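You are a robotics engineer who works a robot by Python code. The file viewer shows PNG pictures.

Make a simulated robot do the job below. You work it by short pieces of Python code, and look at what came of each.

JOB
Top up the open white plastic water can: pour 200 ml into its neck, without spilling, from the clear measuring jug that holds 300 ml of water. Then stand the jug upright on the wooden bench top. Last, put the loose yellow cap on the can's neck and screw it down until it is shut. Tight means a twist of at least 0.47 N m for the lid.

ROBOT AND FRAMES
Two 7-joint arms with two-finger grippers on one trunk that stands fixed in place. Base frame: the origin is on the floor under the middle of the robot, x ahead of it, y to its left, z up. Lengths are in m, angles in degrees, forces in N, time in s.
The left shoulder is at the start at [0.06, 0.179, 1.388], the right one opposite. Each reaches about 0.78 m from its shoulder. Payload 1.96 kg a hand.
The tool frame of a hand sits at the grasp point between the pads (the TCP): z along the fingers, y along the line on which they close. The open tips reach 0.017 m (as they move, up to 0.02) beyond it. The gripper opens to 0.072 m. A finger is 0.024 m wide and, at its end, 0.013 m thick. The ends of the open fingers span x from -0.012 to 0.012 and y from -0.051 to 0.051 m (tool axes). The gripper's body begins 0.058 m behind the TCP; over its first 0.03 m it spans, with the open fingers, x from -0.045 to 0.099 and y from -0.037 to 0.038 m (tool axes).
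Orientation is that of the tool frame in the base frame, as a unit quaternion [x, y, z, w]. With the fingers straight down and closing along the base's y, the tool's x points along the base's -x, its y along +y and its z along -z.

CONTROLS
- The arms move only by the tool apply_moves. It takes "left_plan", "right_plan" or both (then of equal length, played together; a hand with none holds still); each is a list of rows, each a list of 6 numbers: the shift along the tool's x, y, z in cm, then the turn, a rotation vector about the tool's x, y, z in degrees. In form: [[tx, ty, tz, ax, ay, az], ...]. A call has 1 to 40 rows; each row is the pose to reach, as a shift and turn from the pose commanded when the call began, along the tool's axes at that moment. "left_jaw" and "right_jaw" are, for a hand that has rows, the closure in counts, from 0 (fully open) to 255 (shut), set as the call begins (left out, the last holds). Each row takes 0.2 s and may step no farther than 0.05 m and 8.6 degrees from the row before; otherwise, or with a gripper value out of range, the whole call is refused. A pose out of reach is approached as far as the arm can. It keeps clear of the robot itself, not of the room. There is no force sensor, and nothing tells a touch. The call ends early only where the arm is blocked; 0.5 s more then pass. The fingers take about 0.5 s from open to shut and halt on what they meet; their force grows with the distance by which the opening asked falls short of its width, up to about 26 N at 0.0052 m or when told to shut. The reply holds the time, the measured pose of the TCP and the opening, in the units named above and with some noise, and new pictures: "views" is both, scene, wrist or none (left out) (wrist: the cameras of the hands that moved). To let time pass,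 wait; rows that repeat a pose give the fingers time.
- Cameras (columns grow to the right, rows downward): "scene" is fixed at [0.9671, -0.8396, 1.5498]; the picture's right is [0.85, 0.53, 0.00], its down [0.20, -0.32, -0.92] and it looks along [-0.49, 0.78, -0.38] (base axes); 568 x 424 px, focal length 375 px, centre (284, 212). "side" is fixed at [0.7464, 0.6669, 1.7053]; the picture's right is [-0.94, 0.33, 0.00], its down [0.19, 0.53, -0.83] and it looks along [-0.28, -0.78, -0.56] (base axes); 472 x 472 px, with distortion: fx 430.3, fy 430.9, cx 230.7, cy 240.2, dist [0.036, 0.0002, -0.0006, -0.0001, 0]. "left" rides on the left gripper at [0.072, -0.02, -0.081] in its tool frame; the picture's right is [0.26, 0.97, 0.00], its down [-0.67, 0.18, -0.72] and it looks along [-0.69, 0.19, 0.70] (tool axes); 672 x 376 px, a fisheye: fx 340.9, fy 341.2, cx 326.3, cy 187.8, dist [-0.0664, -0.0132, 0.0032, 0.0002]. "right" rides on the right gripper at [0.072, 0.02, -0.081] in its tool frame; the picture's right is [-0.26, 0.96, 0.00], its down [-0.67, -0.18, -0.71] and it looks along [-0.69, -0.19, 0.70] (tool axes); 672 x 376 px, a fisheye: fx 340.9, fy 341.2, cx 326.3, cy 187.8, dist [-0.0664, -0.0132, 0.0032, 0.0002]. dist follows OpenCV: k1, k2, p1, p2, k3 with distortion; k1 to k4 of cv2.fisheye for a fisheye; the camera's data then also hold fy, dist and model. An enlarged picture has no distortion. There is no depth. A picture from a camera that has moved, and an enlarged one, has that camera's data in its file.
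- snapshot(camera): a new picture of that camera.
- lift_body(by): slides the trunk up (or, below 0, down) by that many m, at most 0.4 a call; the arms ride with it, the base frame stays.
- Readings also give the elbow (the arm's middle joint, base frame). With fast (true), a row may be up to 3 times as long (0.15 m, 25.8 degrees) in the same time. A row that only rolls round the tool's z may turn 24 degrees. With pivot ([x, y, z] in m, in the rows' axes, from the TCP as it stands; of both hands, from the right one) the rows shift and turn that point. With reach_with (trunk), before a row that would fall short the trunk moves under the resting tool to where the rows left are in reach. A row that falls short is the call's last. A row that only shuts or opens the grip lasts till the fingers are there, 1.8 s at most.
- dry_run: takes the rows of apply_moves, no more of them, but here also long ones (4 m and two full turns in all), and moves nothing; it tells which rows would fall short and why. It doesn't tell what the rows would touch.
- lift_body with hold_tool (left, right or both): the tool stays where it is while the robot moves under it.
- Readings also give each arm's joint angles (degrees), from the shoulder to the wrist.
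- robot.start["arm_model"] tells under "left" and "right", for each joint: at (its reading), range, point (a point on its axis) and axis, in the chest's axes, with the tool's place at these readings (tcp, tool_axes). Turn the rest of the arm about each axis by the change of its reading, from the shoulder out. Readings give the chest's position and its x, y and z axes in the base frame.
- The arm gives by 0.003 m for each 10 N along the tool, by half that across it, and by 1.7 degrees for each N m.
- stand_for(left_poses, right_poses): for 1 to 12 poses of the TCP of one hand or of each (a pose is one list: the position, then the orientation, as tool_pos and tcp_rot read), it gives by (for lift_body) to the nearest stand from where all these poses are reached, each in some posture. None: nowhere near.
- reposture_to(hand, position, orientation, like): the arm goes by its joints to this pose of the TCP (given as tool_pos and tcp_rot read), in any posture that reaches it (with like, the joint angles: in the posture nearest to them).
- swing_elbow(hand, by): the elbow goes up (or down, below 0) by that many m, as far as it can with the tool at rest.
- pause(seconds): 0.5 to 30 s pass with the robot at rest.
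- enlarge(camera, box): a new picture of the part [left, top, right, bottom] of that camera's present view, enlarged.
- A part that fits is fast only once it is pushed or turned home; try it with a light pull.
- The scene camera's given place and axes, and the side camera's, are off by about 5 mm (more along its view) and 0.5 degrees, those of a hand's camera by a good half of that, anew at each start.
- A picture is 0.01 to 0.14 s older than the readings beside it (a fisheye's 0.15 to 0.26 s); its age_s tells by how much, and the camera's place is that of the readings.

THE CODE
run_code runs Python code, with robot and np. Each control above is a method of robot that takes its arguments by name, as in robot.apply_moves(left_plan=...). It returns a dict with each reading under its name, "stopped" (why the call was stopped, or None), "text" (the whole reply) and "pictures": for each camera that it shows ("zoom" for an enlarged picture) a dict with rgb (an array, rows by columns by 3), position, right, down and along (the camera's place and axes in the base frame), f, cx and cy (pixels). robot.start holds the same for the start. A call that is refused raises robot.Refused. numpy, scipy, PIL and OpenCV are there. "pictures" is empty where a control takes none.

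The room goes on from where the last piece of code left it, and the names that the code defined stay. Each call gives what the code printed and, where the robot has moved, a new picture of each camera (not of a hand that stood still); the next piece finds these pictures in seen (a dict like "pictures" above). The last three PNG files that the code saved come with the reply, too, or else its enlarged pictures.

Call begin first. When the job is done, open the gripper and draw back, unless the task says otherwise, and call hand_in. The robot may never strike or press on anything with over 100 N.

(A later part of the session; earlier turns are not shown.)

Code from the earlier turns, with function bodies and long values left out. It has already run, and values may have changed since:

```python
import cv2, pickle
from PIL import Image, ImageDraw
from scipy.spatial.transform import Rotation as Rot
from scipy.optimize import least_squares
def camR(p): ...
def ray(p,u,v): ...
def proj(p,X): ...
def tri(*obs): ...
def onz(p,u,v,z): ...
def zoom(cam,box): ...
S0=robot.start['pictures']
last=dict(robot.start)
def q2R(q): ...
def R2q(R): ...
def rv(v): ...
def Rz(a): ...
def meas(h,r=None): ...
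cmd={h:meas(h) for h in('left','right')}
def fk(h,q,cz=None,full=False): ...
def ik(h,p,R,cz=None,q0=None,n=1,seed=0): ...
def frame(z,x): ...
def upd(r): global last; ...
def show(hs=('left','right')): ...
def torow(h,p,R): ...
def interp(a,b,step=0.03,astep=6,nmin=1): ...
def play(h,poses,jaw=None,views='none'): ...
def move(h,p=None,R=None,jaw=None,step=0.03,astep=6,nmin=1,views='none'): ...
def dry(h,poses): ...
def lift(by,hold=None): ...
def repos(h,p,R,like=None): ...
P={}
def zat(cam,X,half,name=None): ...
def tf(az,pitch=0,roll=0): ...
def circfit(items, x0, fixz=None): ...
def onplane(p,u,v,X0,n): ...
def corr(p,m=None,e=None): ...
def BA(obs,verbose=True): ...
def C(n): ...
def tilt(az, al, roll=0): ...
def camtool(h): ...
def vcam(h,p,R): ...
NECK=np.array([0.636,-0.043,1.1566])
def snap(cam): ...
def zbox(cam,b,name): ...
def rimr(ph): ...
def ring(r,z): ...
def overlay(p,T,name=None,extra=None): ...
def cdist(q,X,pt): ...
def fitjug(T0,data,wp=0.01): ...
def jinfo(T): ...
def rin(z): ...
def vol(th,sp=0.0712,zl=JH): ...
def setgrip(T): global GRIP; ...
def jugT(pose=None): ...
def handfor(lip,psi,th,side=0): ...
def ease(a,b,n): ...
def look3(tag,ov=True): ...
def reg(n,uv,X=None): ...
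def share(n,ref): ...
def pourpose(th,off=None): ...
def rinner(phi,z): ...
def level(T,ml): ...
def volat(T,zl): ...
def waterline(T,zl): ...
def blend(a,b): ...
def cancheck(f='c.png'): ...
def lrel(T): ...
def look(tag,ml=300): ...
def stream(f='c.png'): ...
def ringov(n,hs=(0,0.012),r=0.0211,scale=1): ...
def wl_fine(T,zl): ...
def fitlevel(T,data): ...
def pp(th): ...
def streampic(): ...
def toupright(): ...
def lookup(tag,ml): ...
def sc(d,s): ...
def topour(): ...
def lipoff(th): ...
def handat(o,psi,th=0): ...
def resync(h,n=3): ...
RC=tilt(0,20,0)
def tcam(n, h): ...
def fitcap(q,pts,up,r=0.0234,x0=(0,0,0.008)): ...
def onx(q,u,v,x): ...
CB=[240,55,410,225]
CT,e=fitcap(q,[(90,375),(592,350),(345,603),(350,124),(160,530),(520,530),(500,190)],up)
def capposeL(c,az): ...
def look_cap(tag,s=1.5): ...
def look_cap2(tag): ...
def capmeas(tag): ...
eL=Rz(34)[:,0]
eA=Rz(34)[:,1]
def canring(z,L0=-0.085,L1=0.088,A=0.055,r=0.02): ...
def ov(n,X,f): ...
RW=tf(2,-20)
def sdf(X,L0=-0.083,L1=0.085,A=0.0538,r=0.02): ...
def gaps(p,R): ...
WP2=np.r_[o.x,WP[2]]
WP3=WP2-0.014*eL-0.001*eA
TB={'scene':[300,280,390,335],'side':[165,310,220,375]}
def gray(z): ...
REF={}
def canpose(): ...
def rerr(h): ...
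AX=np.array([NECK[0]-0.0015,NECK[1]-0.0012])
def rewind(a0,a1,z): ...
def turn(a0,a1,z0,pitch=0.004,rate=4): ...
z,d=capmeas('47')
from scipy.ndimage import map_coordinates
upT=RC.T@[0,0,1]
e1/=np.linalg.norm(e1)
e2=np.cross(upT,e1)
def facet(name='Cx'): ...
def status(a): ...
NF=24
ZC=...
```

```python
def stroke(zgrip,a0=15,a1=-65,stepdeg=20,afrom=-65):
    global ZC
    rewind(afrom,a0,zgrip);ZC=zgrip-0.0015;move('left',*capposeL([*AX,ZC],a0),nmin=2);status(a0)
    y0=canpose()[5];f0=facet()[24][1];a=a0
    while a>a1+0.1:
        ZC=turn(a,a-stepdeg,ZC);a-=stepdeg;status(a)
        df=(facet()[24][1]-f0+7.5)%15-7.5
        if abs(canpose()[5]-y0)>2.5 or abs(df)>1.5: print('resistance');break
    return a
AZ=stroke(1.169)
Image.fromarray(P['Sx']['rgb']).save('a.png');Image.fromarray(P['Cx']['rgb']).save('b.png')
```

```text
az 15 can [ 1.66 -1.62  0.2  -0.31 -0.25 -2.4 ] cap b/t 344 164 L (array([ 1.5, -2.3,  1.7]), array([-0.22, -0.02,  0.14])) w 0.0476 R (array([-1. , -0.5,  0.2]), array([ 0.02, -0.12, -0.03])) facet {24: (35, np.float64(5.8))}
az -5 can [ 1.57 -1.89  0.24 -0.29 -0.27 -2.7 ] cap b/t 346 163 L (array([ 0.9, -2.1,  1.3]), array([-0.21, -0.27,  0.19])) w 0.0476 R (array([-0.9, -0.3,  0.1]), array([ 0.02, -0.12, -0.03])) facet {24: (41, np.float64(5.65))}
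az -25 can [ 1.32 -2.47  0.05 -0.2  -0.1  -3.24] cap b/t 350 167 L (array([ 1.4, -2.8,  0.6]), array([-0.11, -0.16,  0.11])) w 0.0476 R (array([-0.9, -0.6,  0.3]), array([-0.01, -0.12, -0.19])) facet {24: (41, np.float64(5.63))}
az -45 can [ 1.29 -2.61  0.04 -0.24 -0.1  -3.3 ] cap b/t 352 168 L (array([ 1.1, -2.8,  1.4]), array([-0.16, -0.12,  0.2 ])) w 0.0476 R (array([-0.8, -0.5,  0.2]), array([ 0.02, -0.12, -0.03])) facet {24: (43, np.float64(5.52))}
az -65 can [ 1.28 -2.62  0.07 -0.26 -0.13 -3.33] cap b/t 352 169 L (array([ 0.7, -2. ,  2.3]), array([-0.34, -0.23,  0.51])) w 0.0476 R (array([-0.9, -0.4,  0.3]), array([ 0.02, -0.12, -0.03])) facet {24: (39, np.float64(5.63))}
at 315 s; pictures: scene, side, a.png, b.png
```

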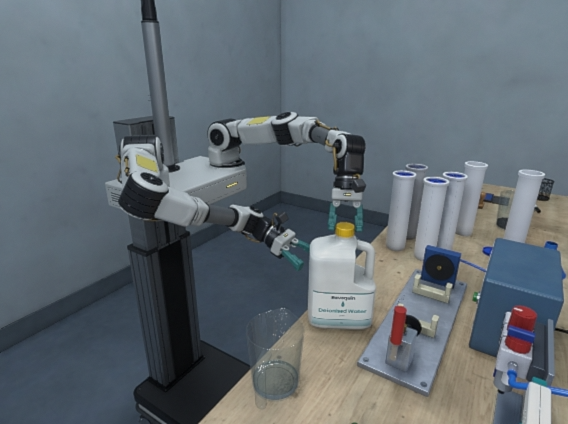

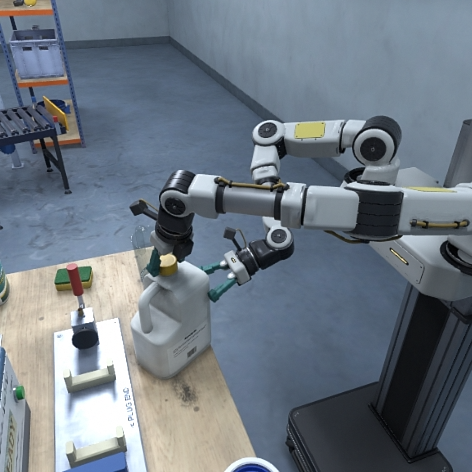

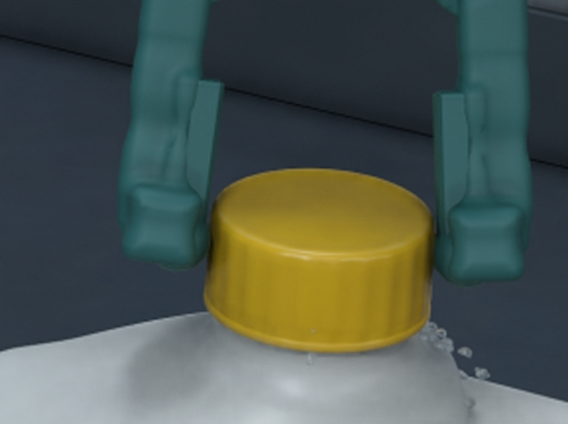

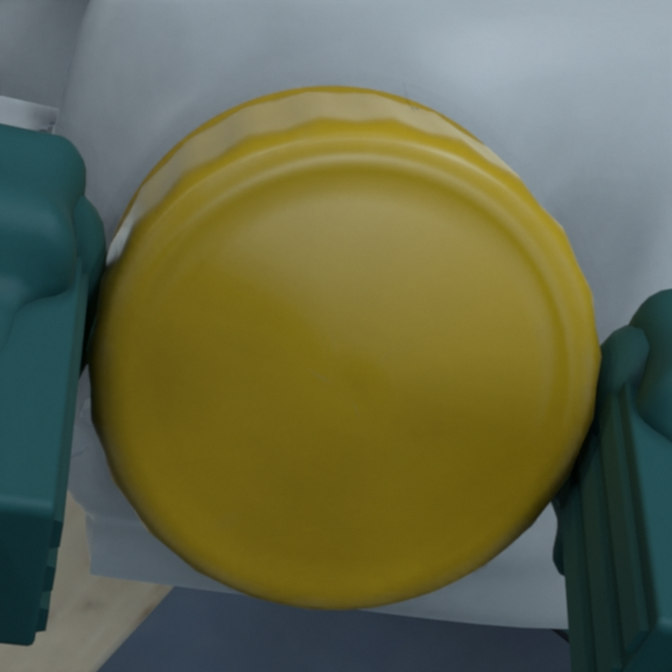

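```python
AZ=stroke(1.1682,stepdeg=10)
Image.fromarray(P['Sx']['rgb']).save('a.png');Image.fromarray(P['Cx']['rgb']).save('b.png')
```

```text
az 15 can [ 1.73 -1.65  0.2  -0.32 -0.24 -2.17] cap b/t 348 168 L (array([ 0.7, -1.5,  1.2]), array([-0.08, -0.23,  0.15])) w 0.0472 R (array([ 0.4, -0.1, -0.3]), array([ 0.05, -0.11,  0.13])) facet {24: (33, np.float64(1.14))}
az 5 can [ 1.22 -2.18  0.12 -0.25 -0.17 -3.08] cap b/t 350 169 L (array([ 0.1, -2. ,  1.1]), array([ 0.03, -0.19,  0.83])) w 0.0472 R (array([ 0.2,  0.4, -0.3]), array([ 0.02, -0.12, -0.03])) facet {24: (36, np.float64(1.03))}
az -5 can [ 1.05 -2.11  0.07 -0.21 -0.15 -4.33] cap b/t 352 169 L (array([ 0.5, -3.2,  1.1]), array([-0.01, -0.17,  1.04])) w 0.0472 R (array([-0.2,  1.7, -1.1]), array([ 0.05, -0.21,  0.13])) facet {24: (39, np.float64(1.04))}
az -15 can [ 0.96 -3.04  0.14 -0.25 -0.23 -6.47] cap b/t 353 170 L (array([ 0. , -3.4,  1.1]), array([-0.1 , -0.16,  1.58])) w 0.0472 R (array([-1.9,  2.5, -0.9]), array([ 0.01, -0.05,  0.38])) facet {24: (39, np.float64(1.27))}
resistance
at 325 s; pictures: scene, left, side, a.png, b.png
```

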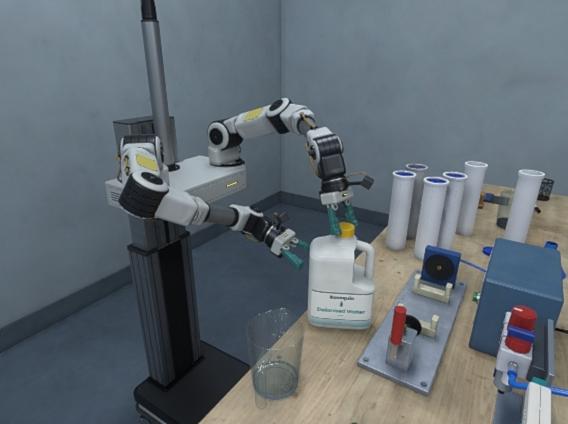

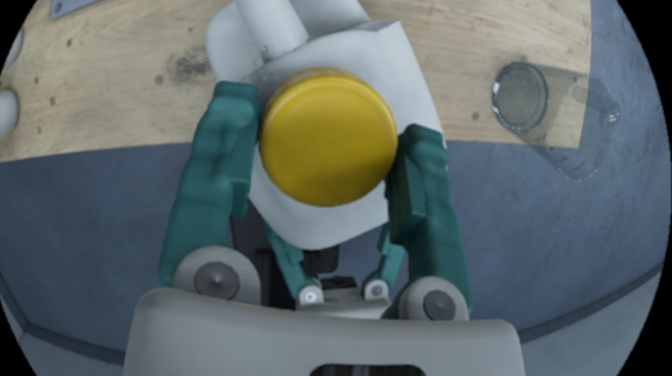

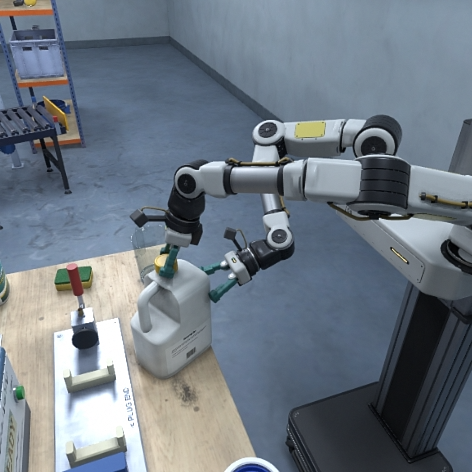

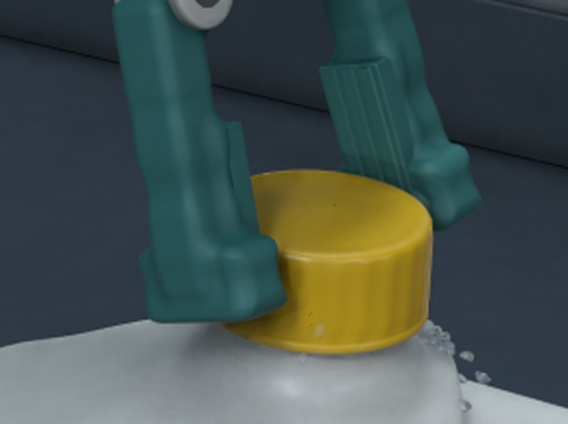

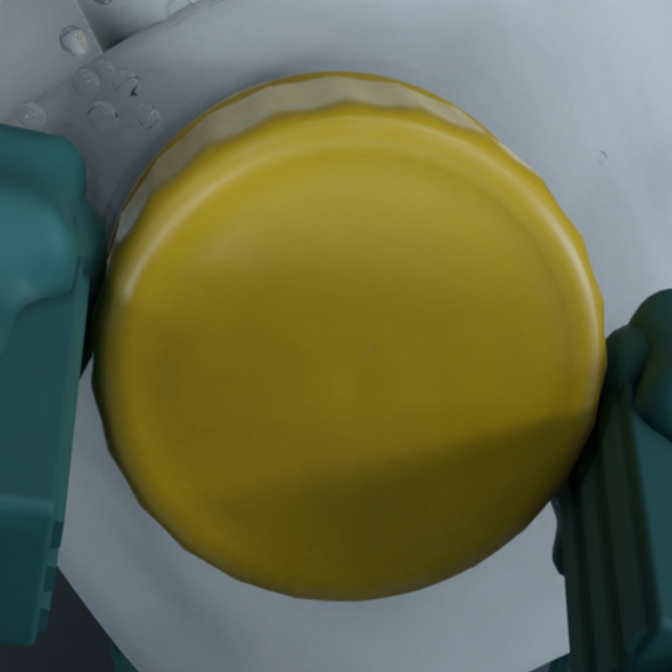

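```python
def avg(n=3):
    L=[];Rr=[]
    for i in range(n):
        upd(robot.pause(seconds=0.5));L.append(np.r_[rerr('left')]);Rr.append(np.r_[rerr('right')])
    return np.mean(L,0).round(2),np.mean(Rr,0).round(2)
print('at -15',avg())
ZC=turn(-15,-19,ZC,rate=2);status(-19);print('at -19',avg())
move('left',jaw=30,nmin=5);print('open',avg(),canpose())
z,d=capmeas('50');print(d);Image.fromarray(z['rgb']).save('a.png')
```

```text
at -15 (array([ 0.  , -3.5 ,  1.1 , -0.08, -0.26,  1.38]), array([-1.8 ,  2.5 , -0.9 ,  0.01, -0.05,  0.38]))
az -19 can [ 1.15 -4.09  0.21 -0.25 -0.29 -7.98] cap b/t 355 172 L (array([ 0.1, -4. ,  1.2]), array([-0.13, -0.26,  1.58])) w 0.0472 R (array([-2.1,  2.1, -0.6]), array([ 0.13, -0.21,  0.61])) facet {24: (38, np.float64(1.29))}
at -19 (array([ 0.1 , -4.  ,  1.2 , -0.08, -0.19,  1.39]), array([-2.2 ,  1.9 , -0.6 ,  0.07, -0.1 ,  0.43]))
open (array([ 0.6 , -3.  ,  1.  , -0.06,  0.04,  0.16]), array([-0.8 , -0.6 , -0.63,  0.08, -0.21,  0.29])) [ 2.17 -5.31  0.13 -0.32 -0.23 -7.02]
{'left': np.int64(222), 'right': np.int64(433), 'bottom': np.int64(359), 'top': np.int64(175), 'mmpx': np.float64(0.214)}
at 332 s; pictures: scene, left, side, a.png
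```

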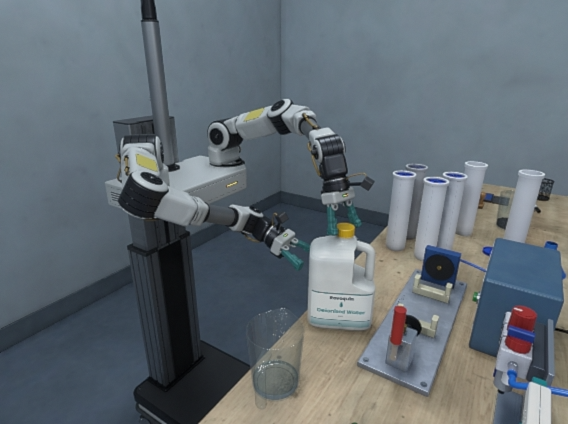

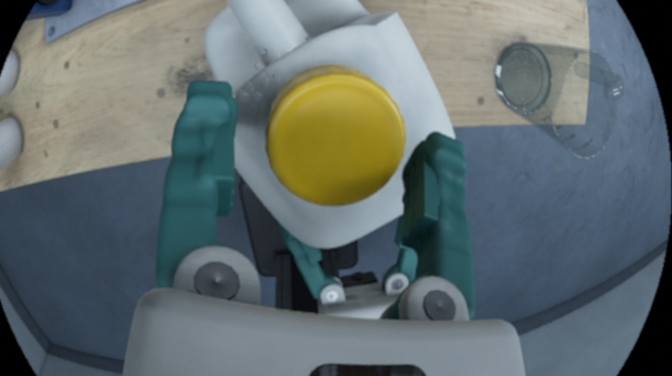

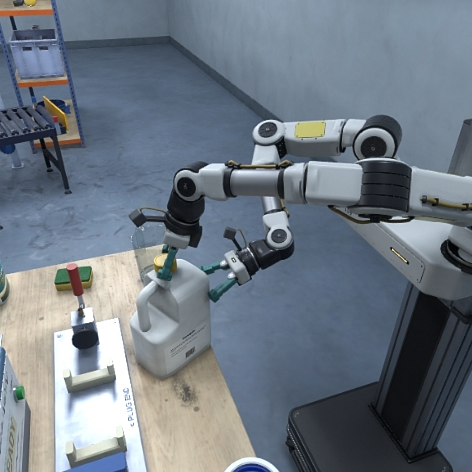

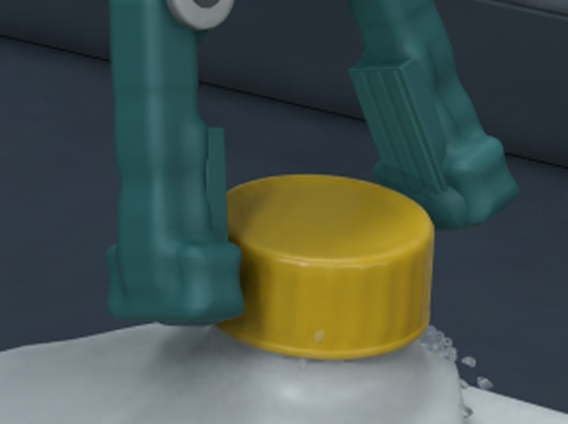

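```python
zbox('left',CB,'C5');q=tcam('C5','left');im=cv2.GaussianBlur(P['C5']['rgb'].astype(float),(0,0),1.5)
m=((im[...,0]+im[...,1]-2*im[...,2])/(im.sum(2)+20)>0.35).astype(np.uint8)
cn=max(cv2.findContours(m,cv2.RETR_EXTERNAL,cv2.CHAIN_APPROX_NONE)[0],key=len)[:,0];pts=[tuple(p) for p in cn[::40] if p[1]>330]
c,e=fitcap(q,pts,upT);print(c,e);pc,Rc=cmd['left'];dw=Rc@(c-CT);print('offset',dw*1000)
AX=AX+np.clip(dw[:2],-0.004,0.004);ZC=1.1675
move('left',*capposeL([*AX,ZC],-19),nmin=3);move('left',jaw=70,nmin=2);move('left',jaw=255,nmin=5)
ZC-=0.001;move('left',*capposeL([*AX,ZC],-19),nmin=2)
def hz(): return np.degrees(Rot.from_matrix(meas('left')[1]@tilt(-19,20).T).as_rotvec())[2]
base=avg(2)[0][5];c0=canpose()[5];f0=facet()[24][1];a=-19;print('zero',base,c0,f0)
for k in range(7):
    a-=1.5;move('left',*capposeL([*AX,ZC],a),nmin=2);L,Rr=avg(2);cy=canpose()[5];sl=(facet()[24][1]-f0+7.5)%15-7.5
    hand=(a+19)+(L[5]-base)
    print('cmd',a,'torque',round((L[5]-base)/1.7,2),'hand',round(hand,2),'can',round(cy-c0,2),'slip',round(sl,2),'cap on can',round(hand-(cy-c0)+abs(sl),2),L[:3],Rr[:3])
    if (L[5]-base)/1.7>0.72:break
Image.fromarray(P['Cx']['rgb']).save('a.png')
```

```text
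[0.004  0.0039 0.0064] [ 0.5 -0.1 -0.2  0.7  0.3 -0.4 -1.5 -0.7  0.4 -0.6  1.3 -0.3  0.4  0.8
  0.5  0.6 -0.9 -0.7]
offset [ 2.2616 -3.4448  2.6486]
zero 0.17 -6.86 3.9
cmd -20.5 torque 0.48 hand -0.68 can -0.78 slip 0.04 cap on can 0.14 [-0.5 -3.   1.6] [-0.5  -0.25 -0.7 ]
cmd -22.0 torque 0.44 hand -2.26 can -2.3 slip 0.03 cap on can 0.07 [ 0.  -3.   1.8] [-0.6  0.8 -0.8]
cmd -23.5 torque 0.76 hand -3.21 can -3.39 slip 0.05 cap on can 0.23 [-0.1 -3.   1.8] [-1.   1.1 -0.7]
at 342 s; pictures: scene, left, side, a.png
```

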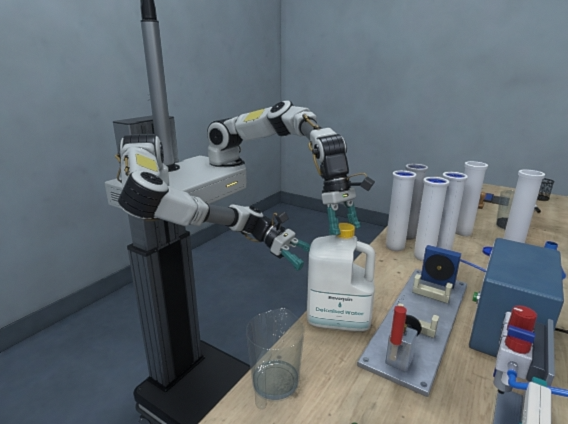

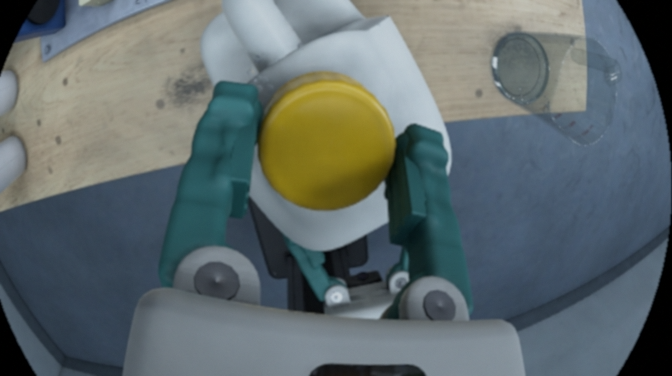

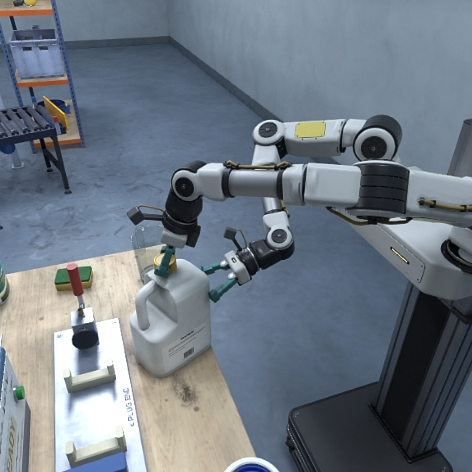

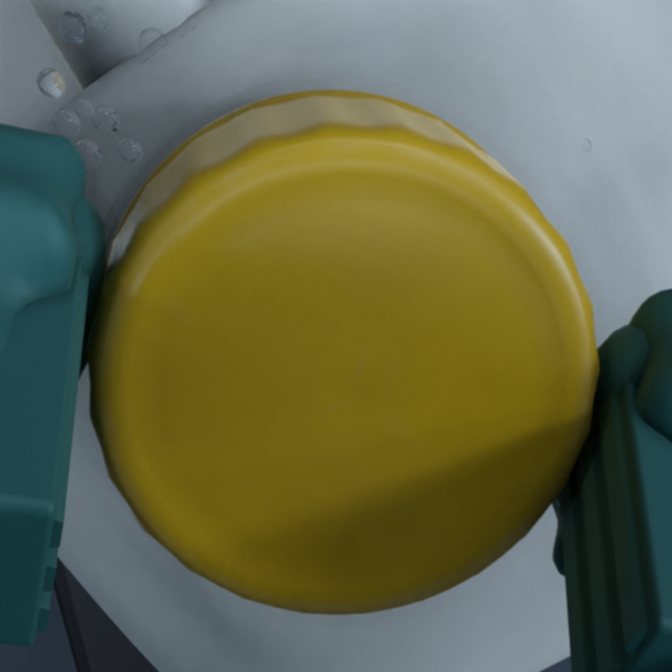

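```python
move('left',*capposeL([*AX,ZC+0.001],a+1.0),nmin=2)
move('left',jaw=20,nmin=5)
p,R=cmd['left'];move('left',p+[0,0,0.05],step=0.01)
p,R=cmd['right'];move('right',p+0.004*eA-0.01*R[:,2],step=0.004);move('right',p-0.07*R[:,2],step=0.015)
wl=[(np.array([0.52,0.10,1.32]),tilt(-10,20))];wr=[(np.array([0.46,-0.24,1.20]),tf(0,-22))]
print(dry('left',wl),dry('right',wr))
move('left',*wl[0],jaw=0);move('right',*wr[0]);upd(robot.pause(seconds=2));show();print(canpose())
z,d=capmeas('60');print(d)
z2=zoom('scene',[230,200,420,410]);Image.fromarray(np.hstack([z['rgb'],z2['rgb']])).save('a.png')
z3=zoom('side',[100,210,270,400]);Image.fromarray(cv2.resize(np.ascontiguousarray(z3['rgb']),None,fx=1.6,fy=1.6,interpolation=cv2.INTER_CUBIC)).save('b.png')
s1=snap('scene')['rgb'];s2=snap('side')['rgb']
Image.fromarray(np.hstack([blend(S0['scene']['rgb'],s1),blend(S0['side']['rgb'],s2)[48:]])).save('c.png')
```

```text
every row is in reach right hand would fall short: row 1 (row 1: joint 4 at its end (1 is at the shoulder); short by 0.037 m and 1.0 degrees; the last pose is in reach with the trunk moved by 0.05 m; with reach_with the robot looks for a place from which the rows are in reach)
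t 354.1 stopped None chest z 1.3023
left [0.5185 0.0963 1.3198] err mm [-1.5 -3.7 -0.2] rot err [ 0.05  0.35 -0.01] w 0.0722 q [49.6, 36.2, 82.0, 95.1, 133.9, -63.8, 29.9] elb [0.1939, 0.2806, 1.5166]
right [ 0.4643 -0.2092  1.178 ] err mm [  4.3  30.8 -22. ] rot err [ 0.16 -0.49  0.38] w 0.0719 q [85.9, 70.6, 73.5, 146.9, 6.1, -53.3, 106.2] elb [0.1091, -0.4321, 1.3824]
[ 3.28 -6.51  0.32 -0.03 -0.52 -9.66]
{'left': np.int64(203), 'right': np.int64(434), 'bottom': np.int64(362), 'top': np.int64(177), 'mmpx': np.float64(0.214)}
at 354 s; pictures: scene, right, left, side, a.png, b.png, c.png
```

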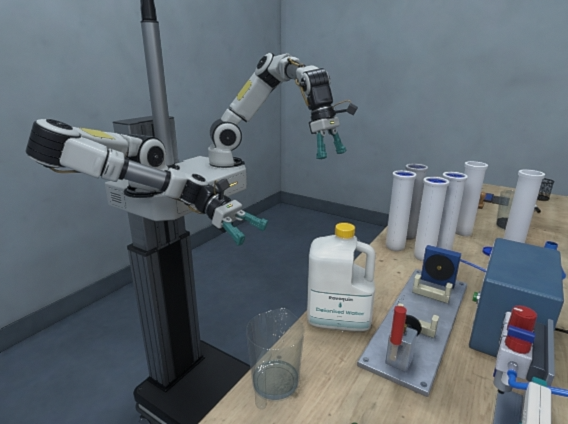

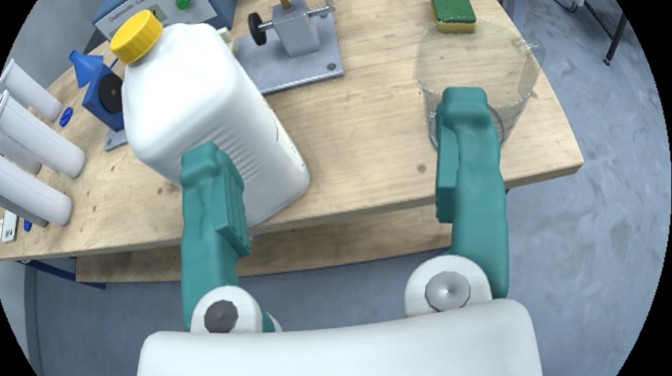

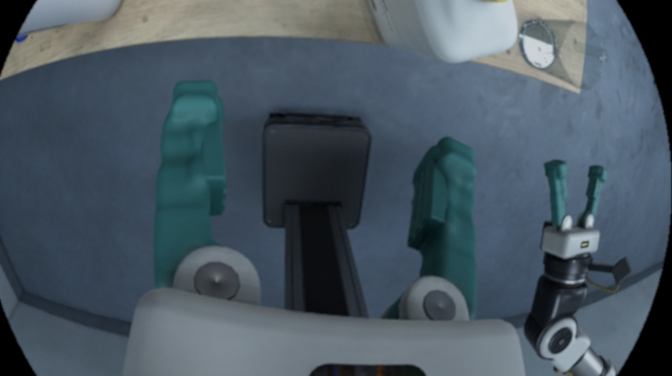

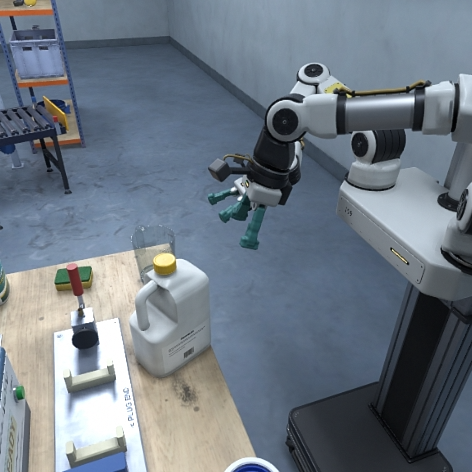

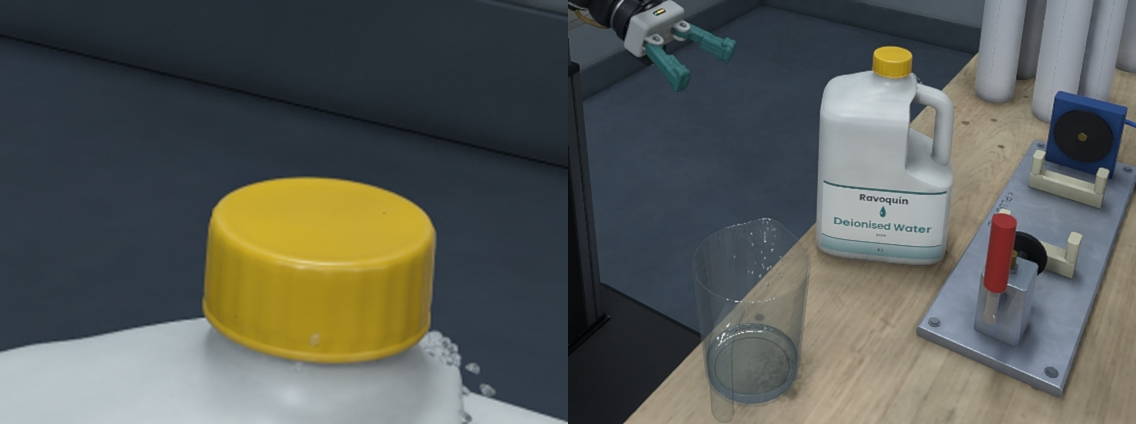

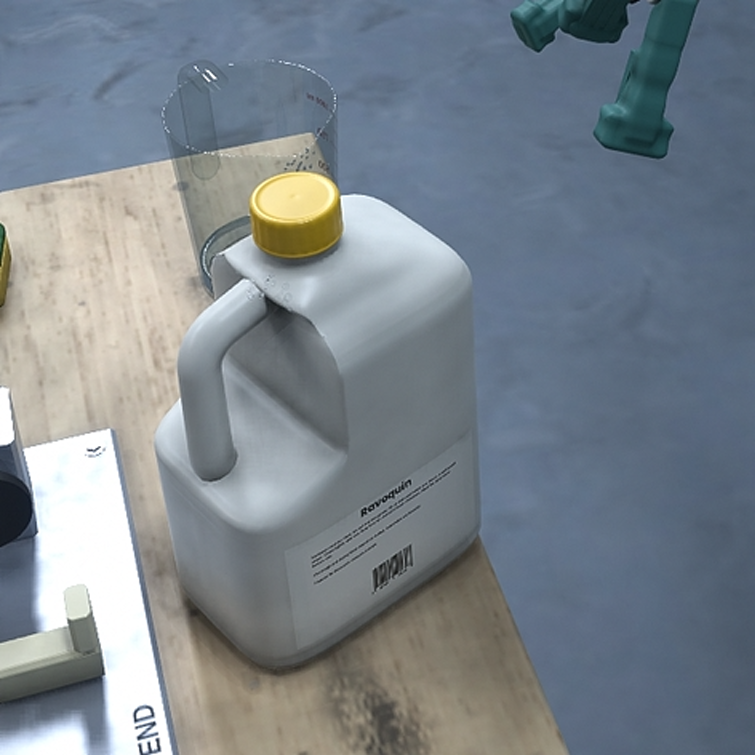

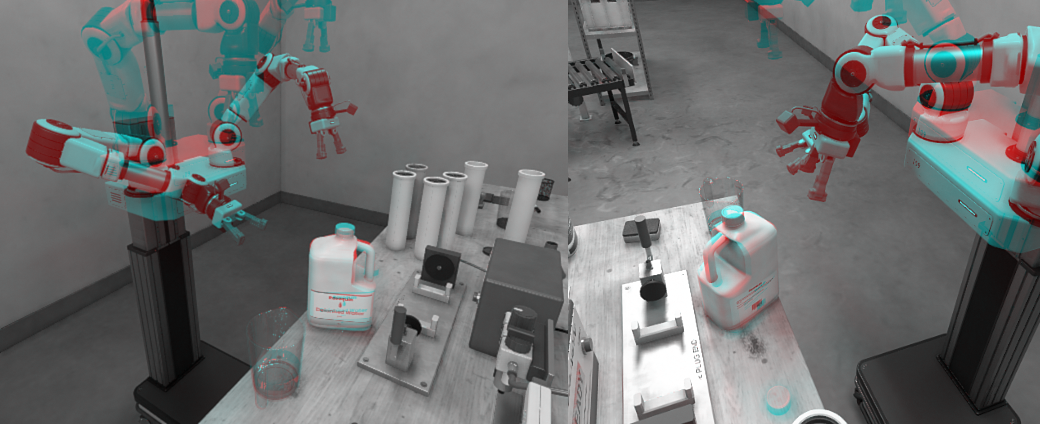

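Request:
hand_in()

```text
Handed in.
```

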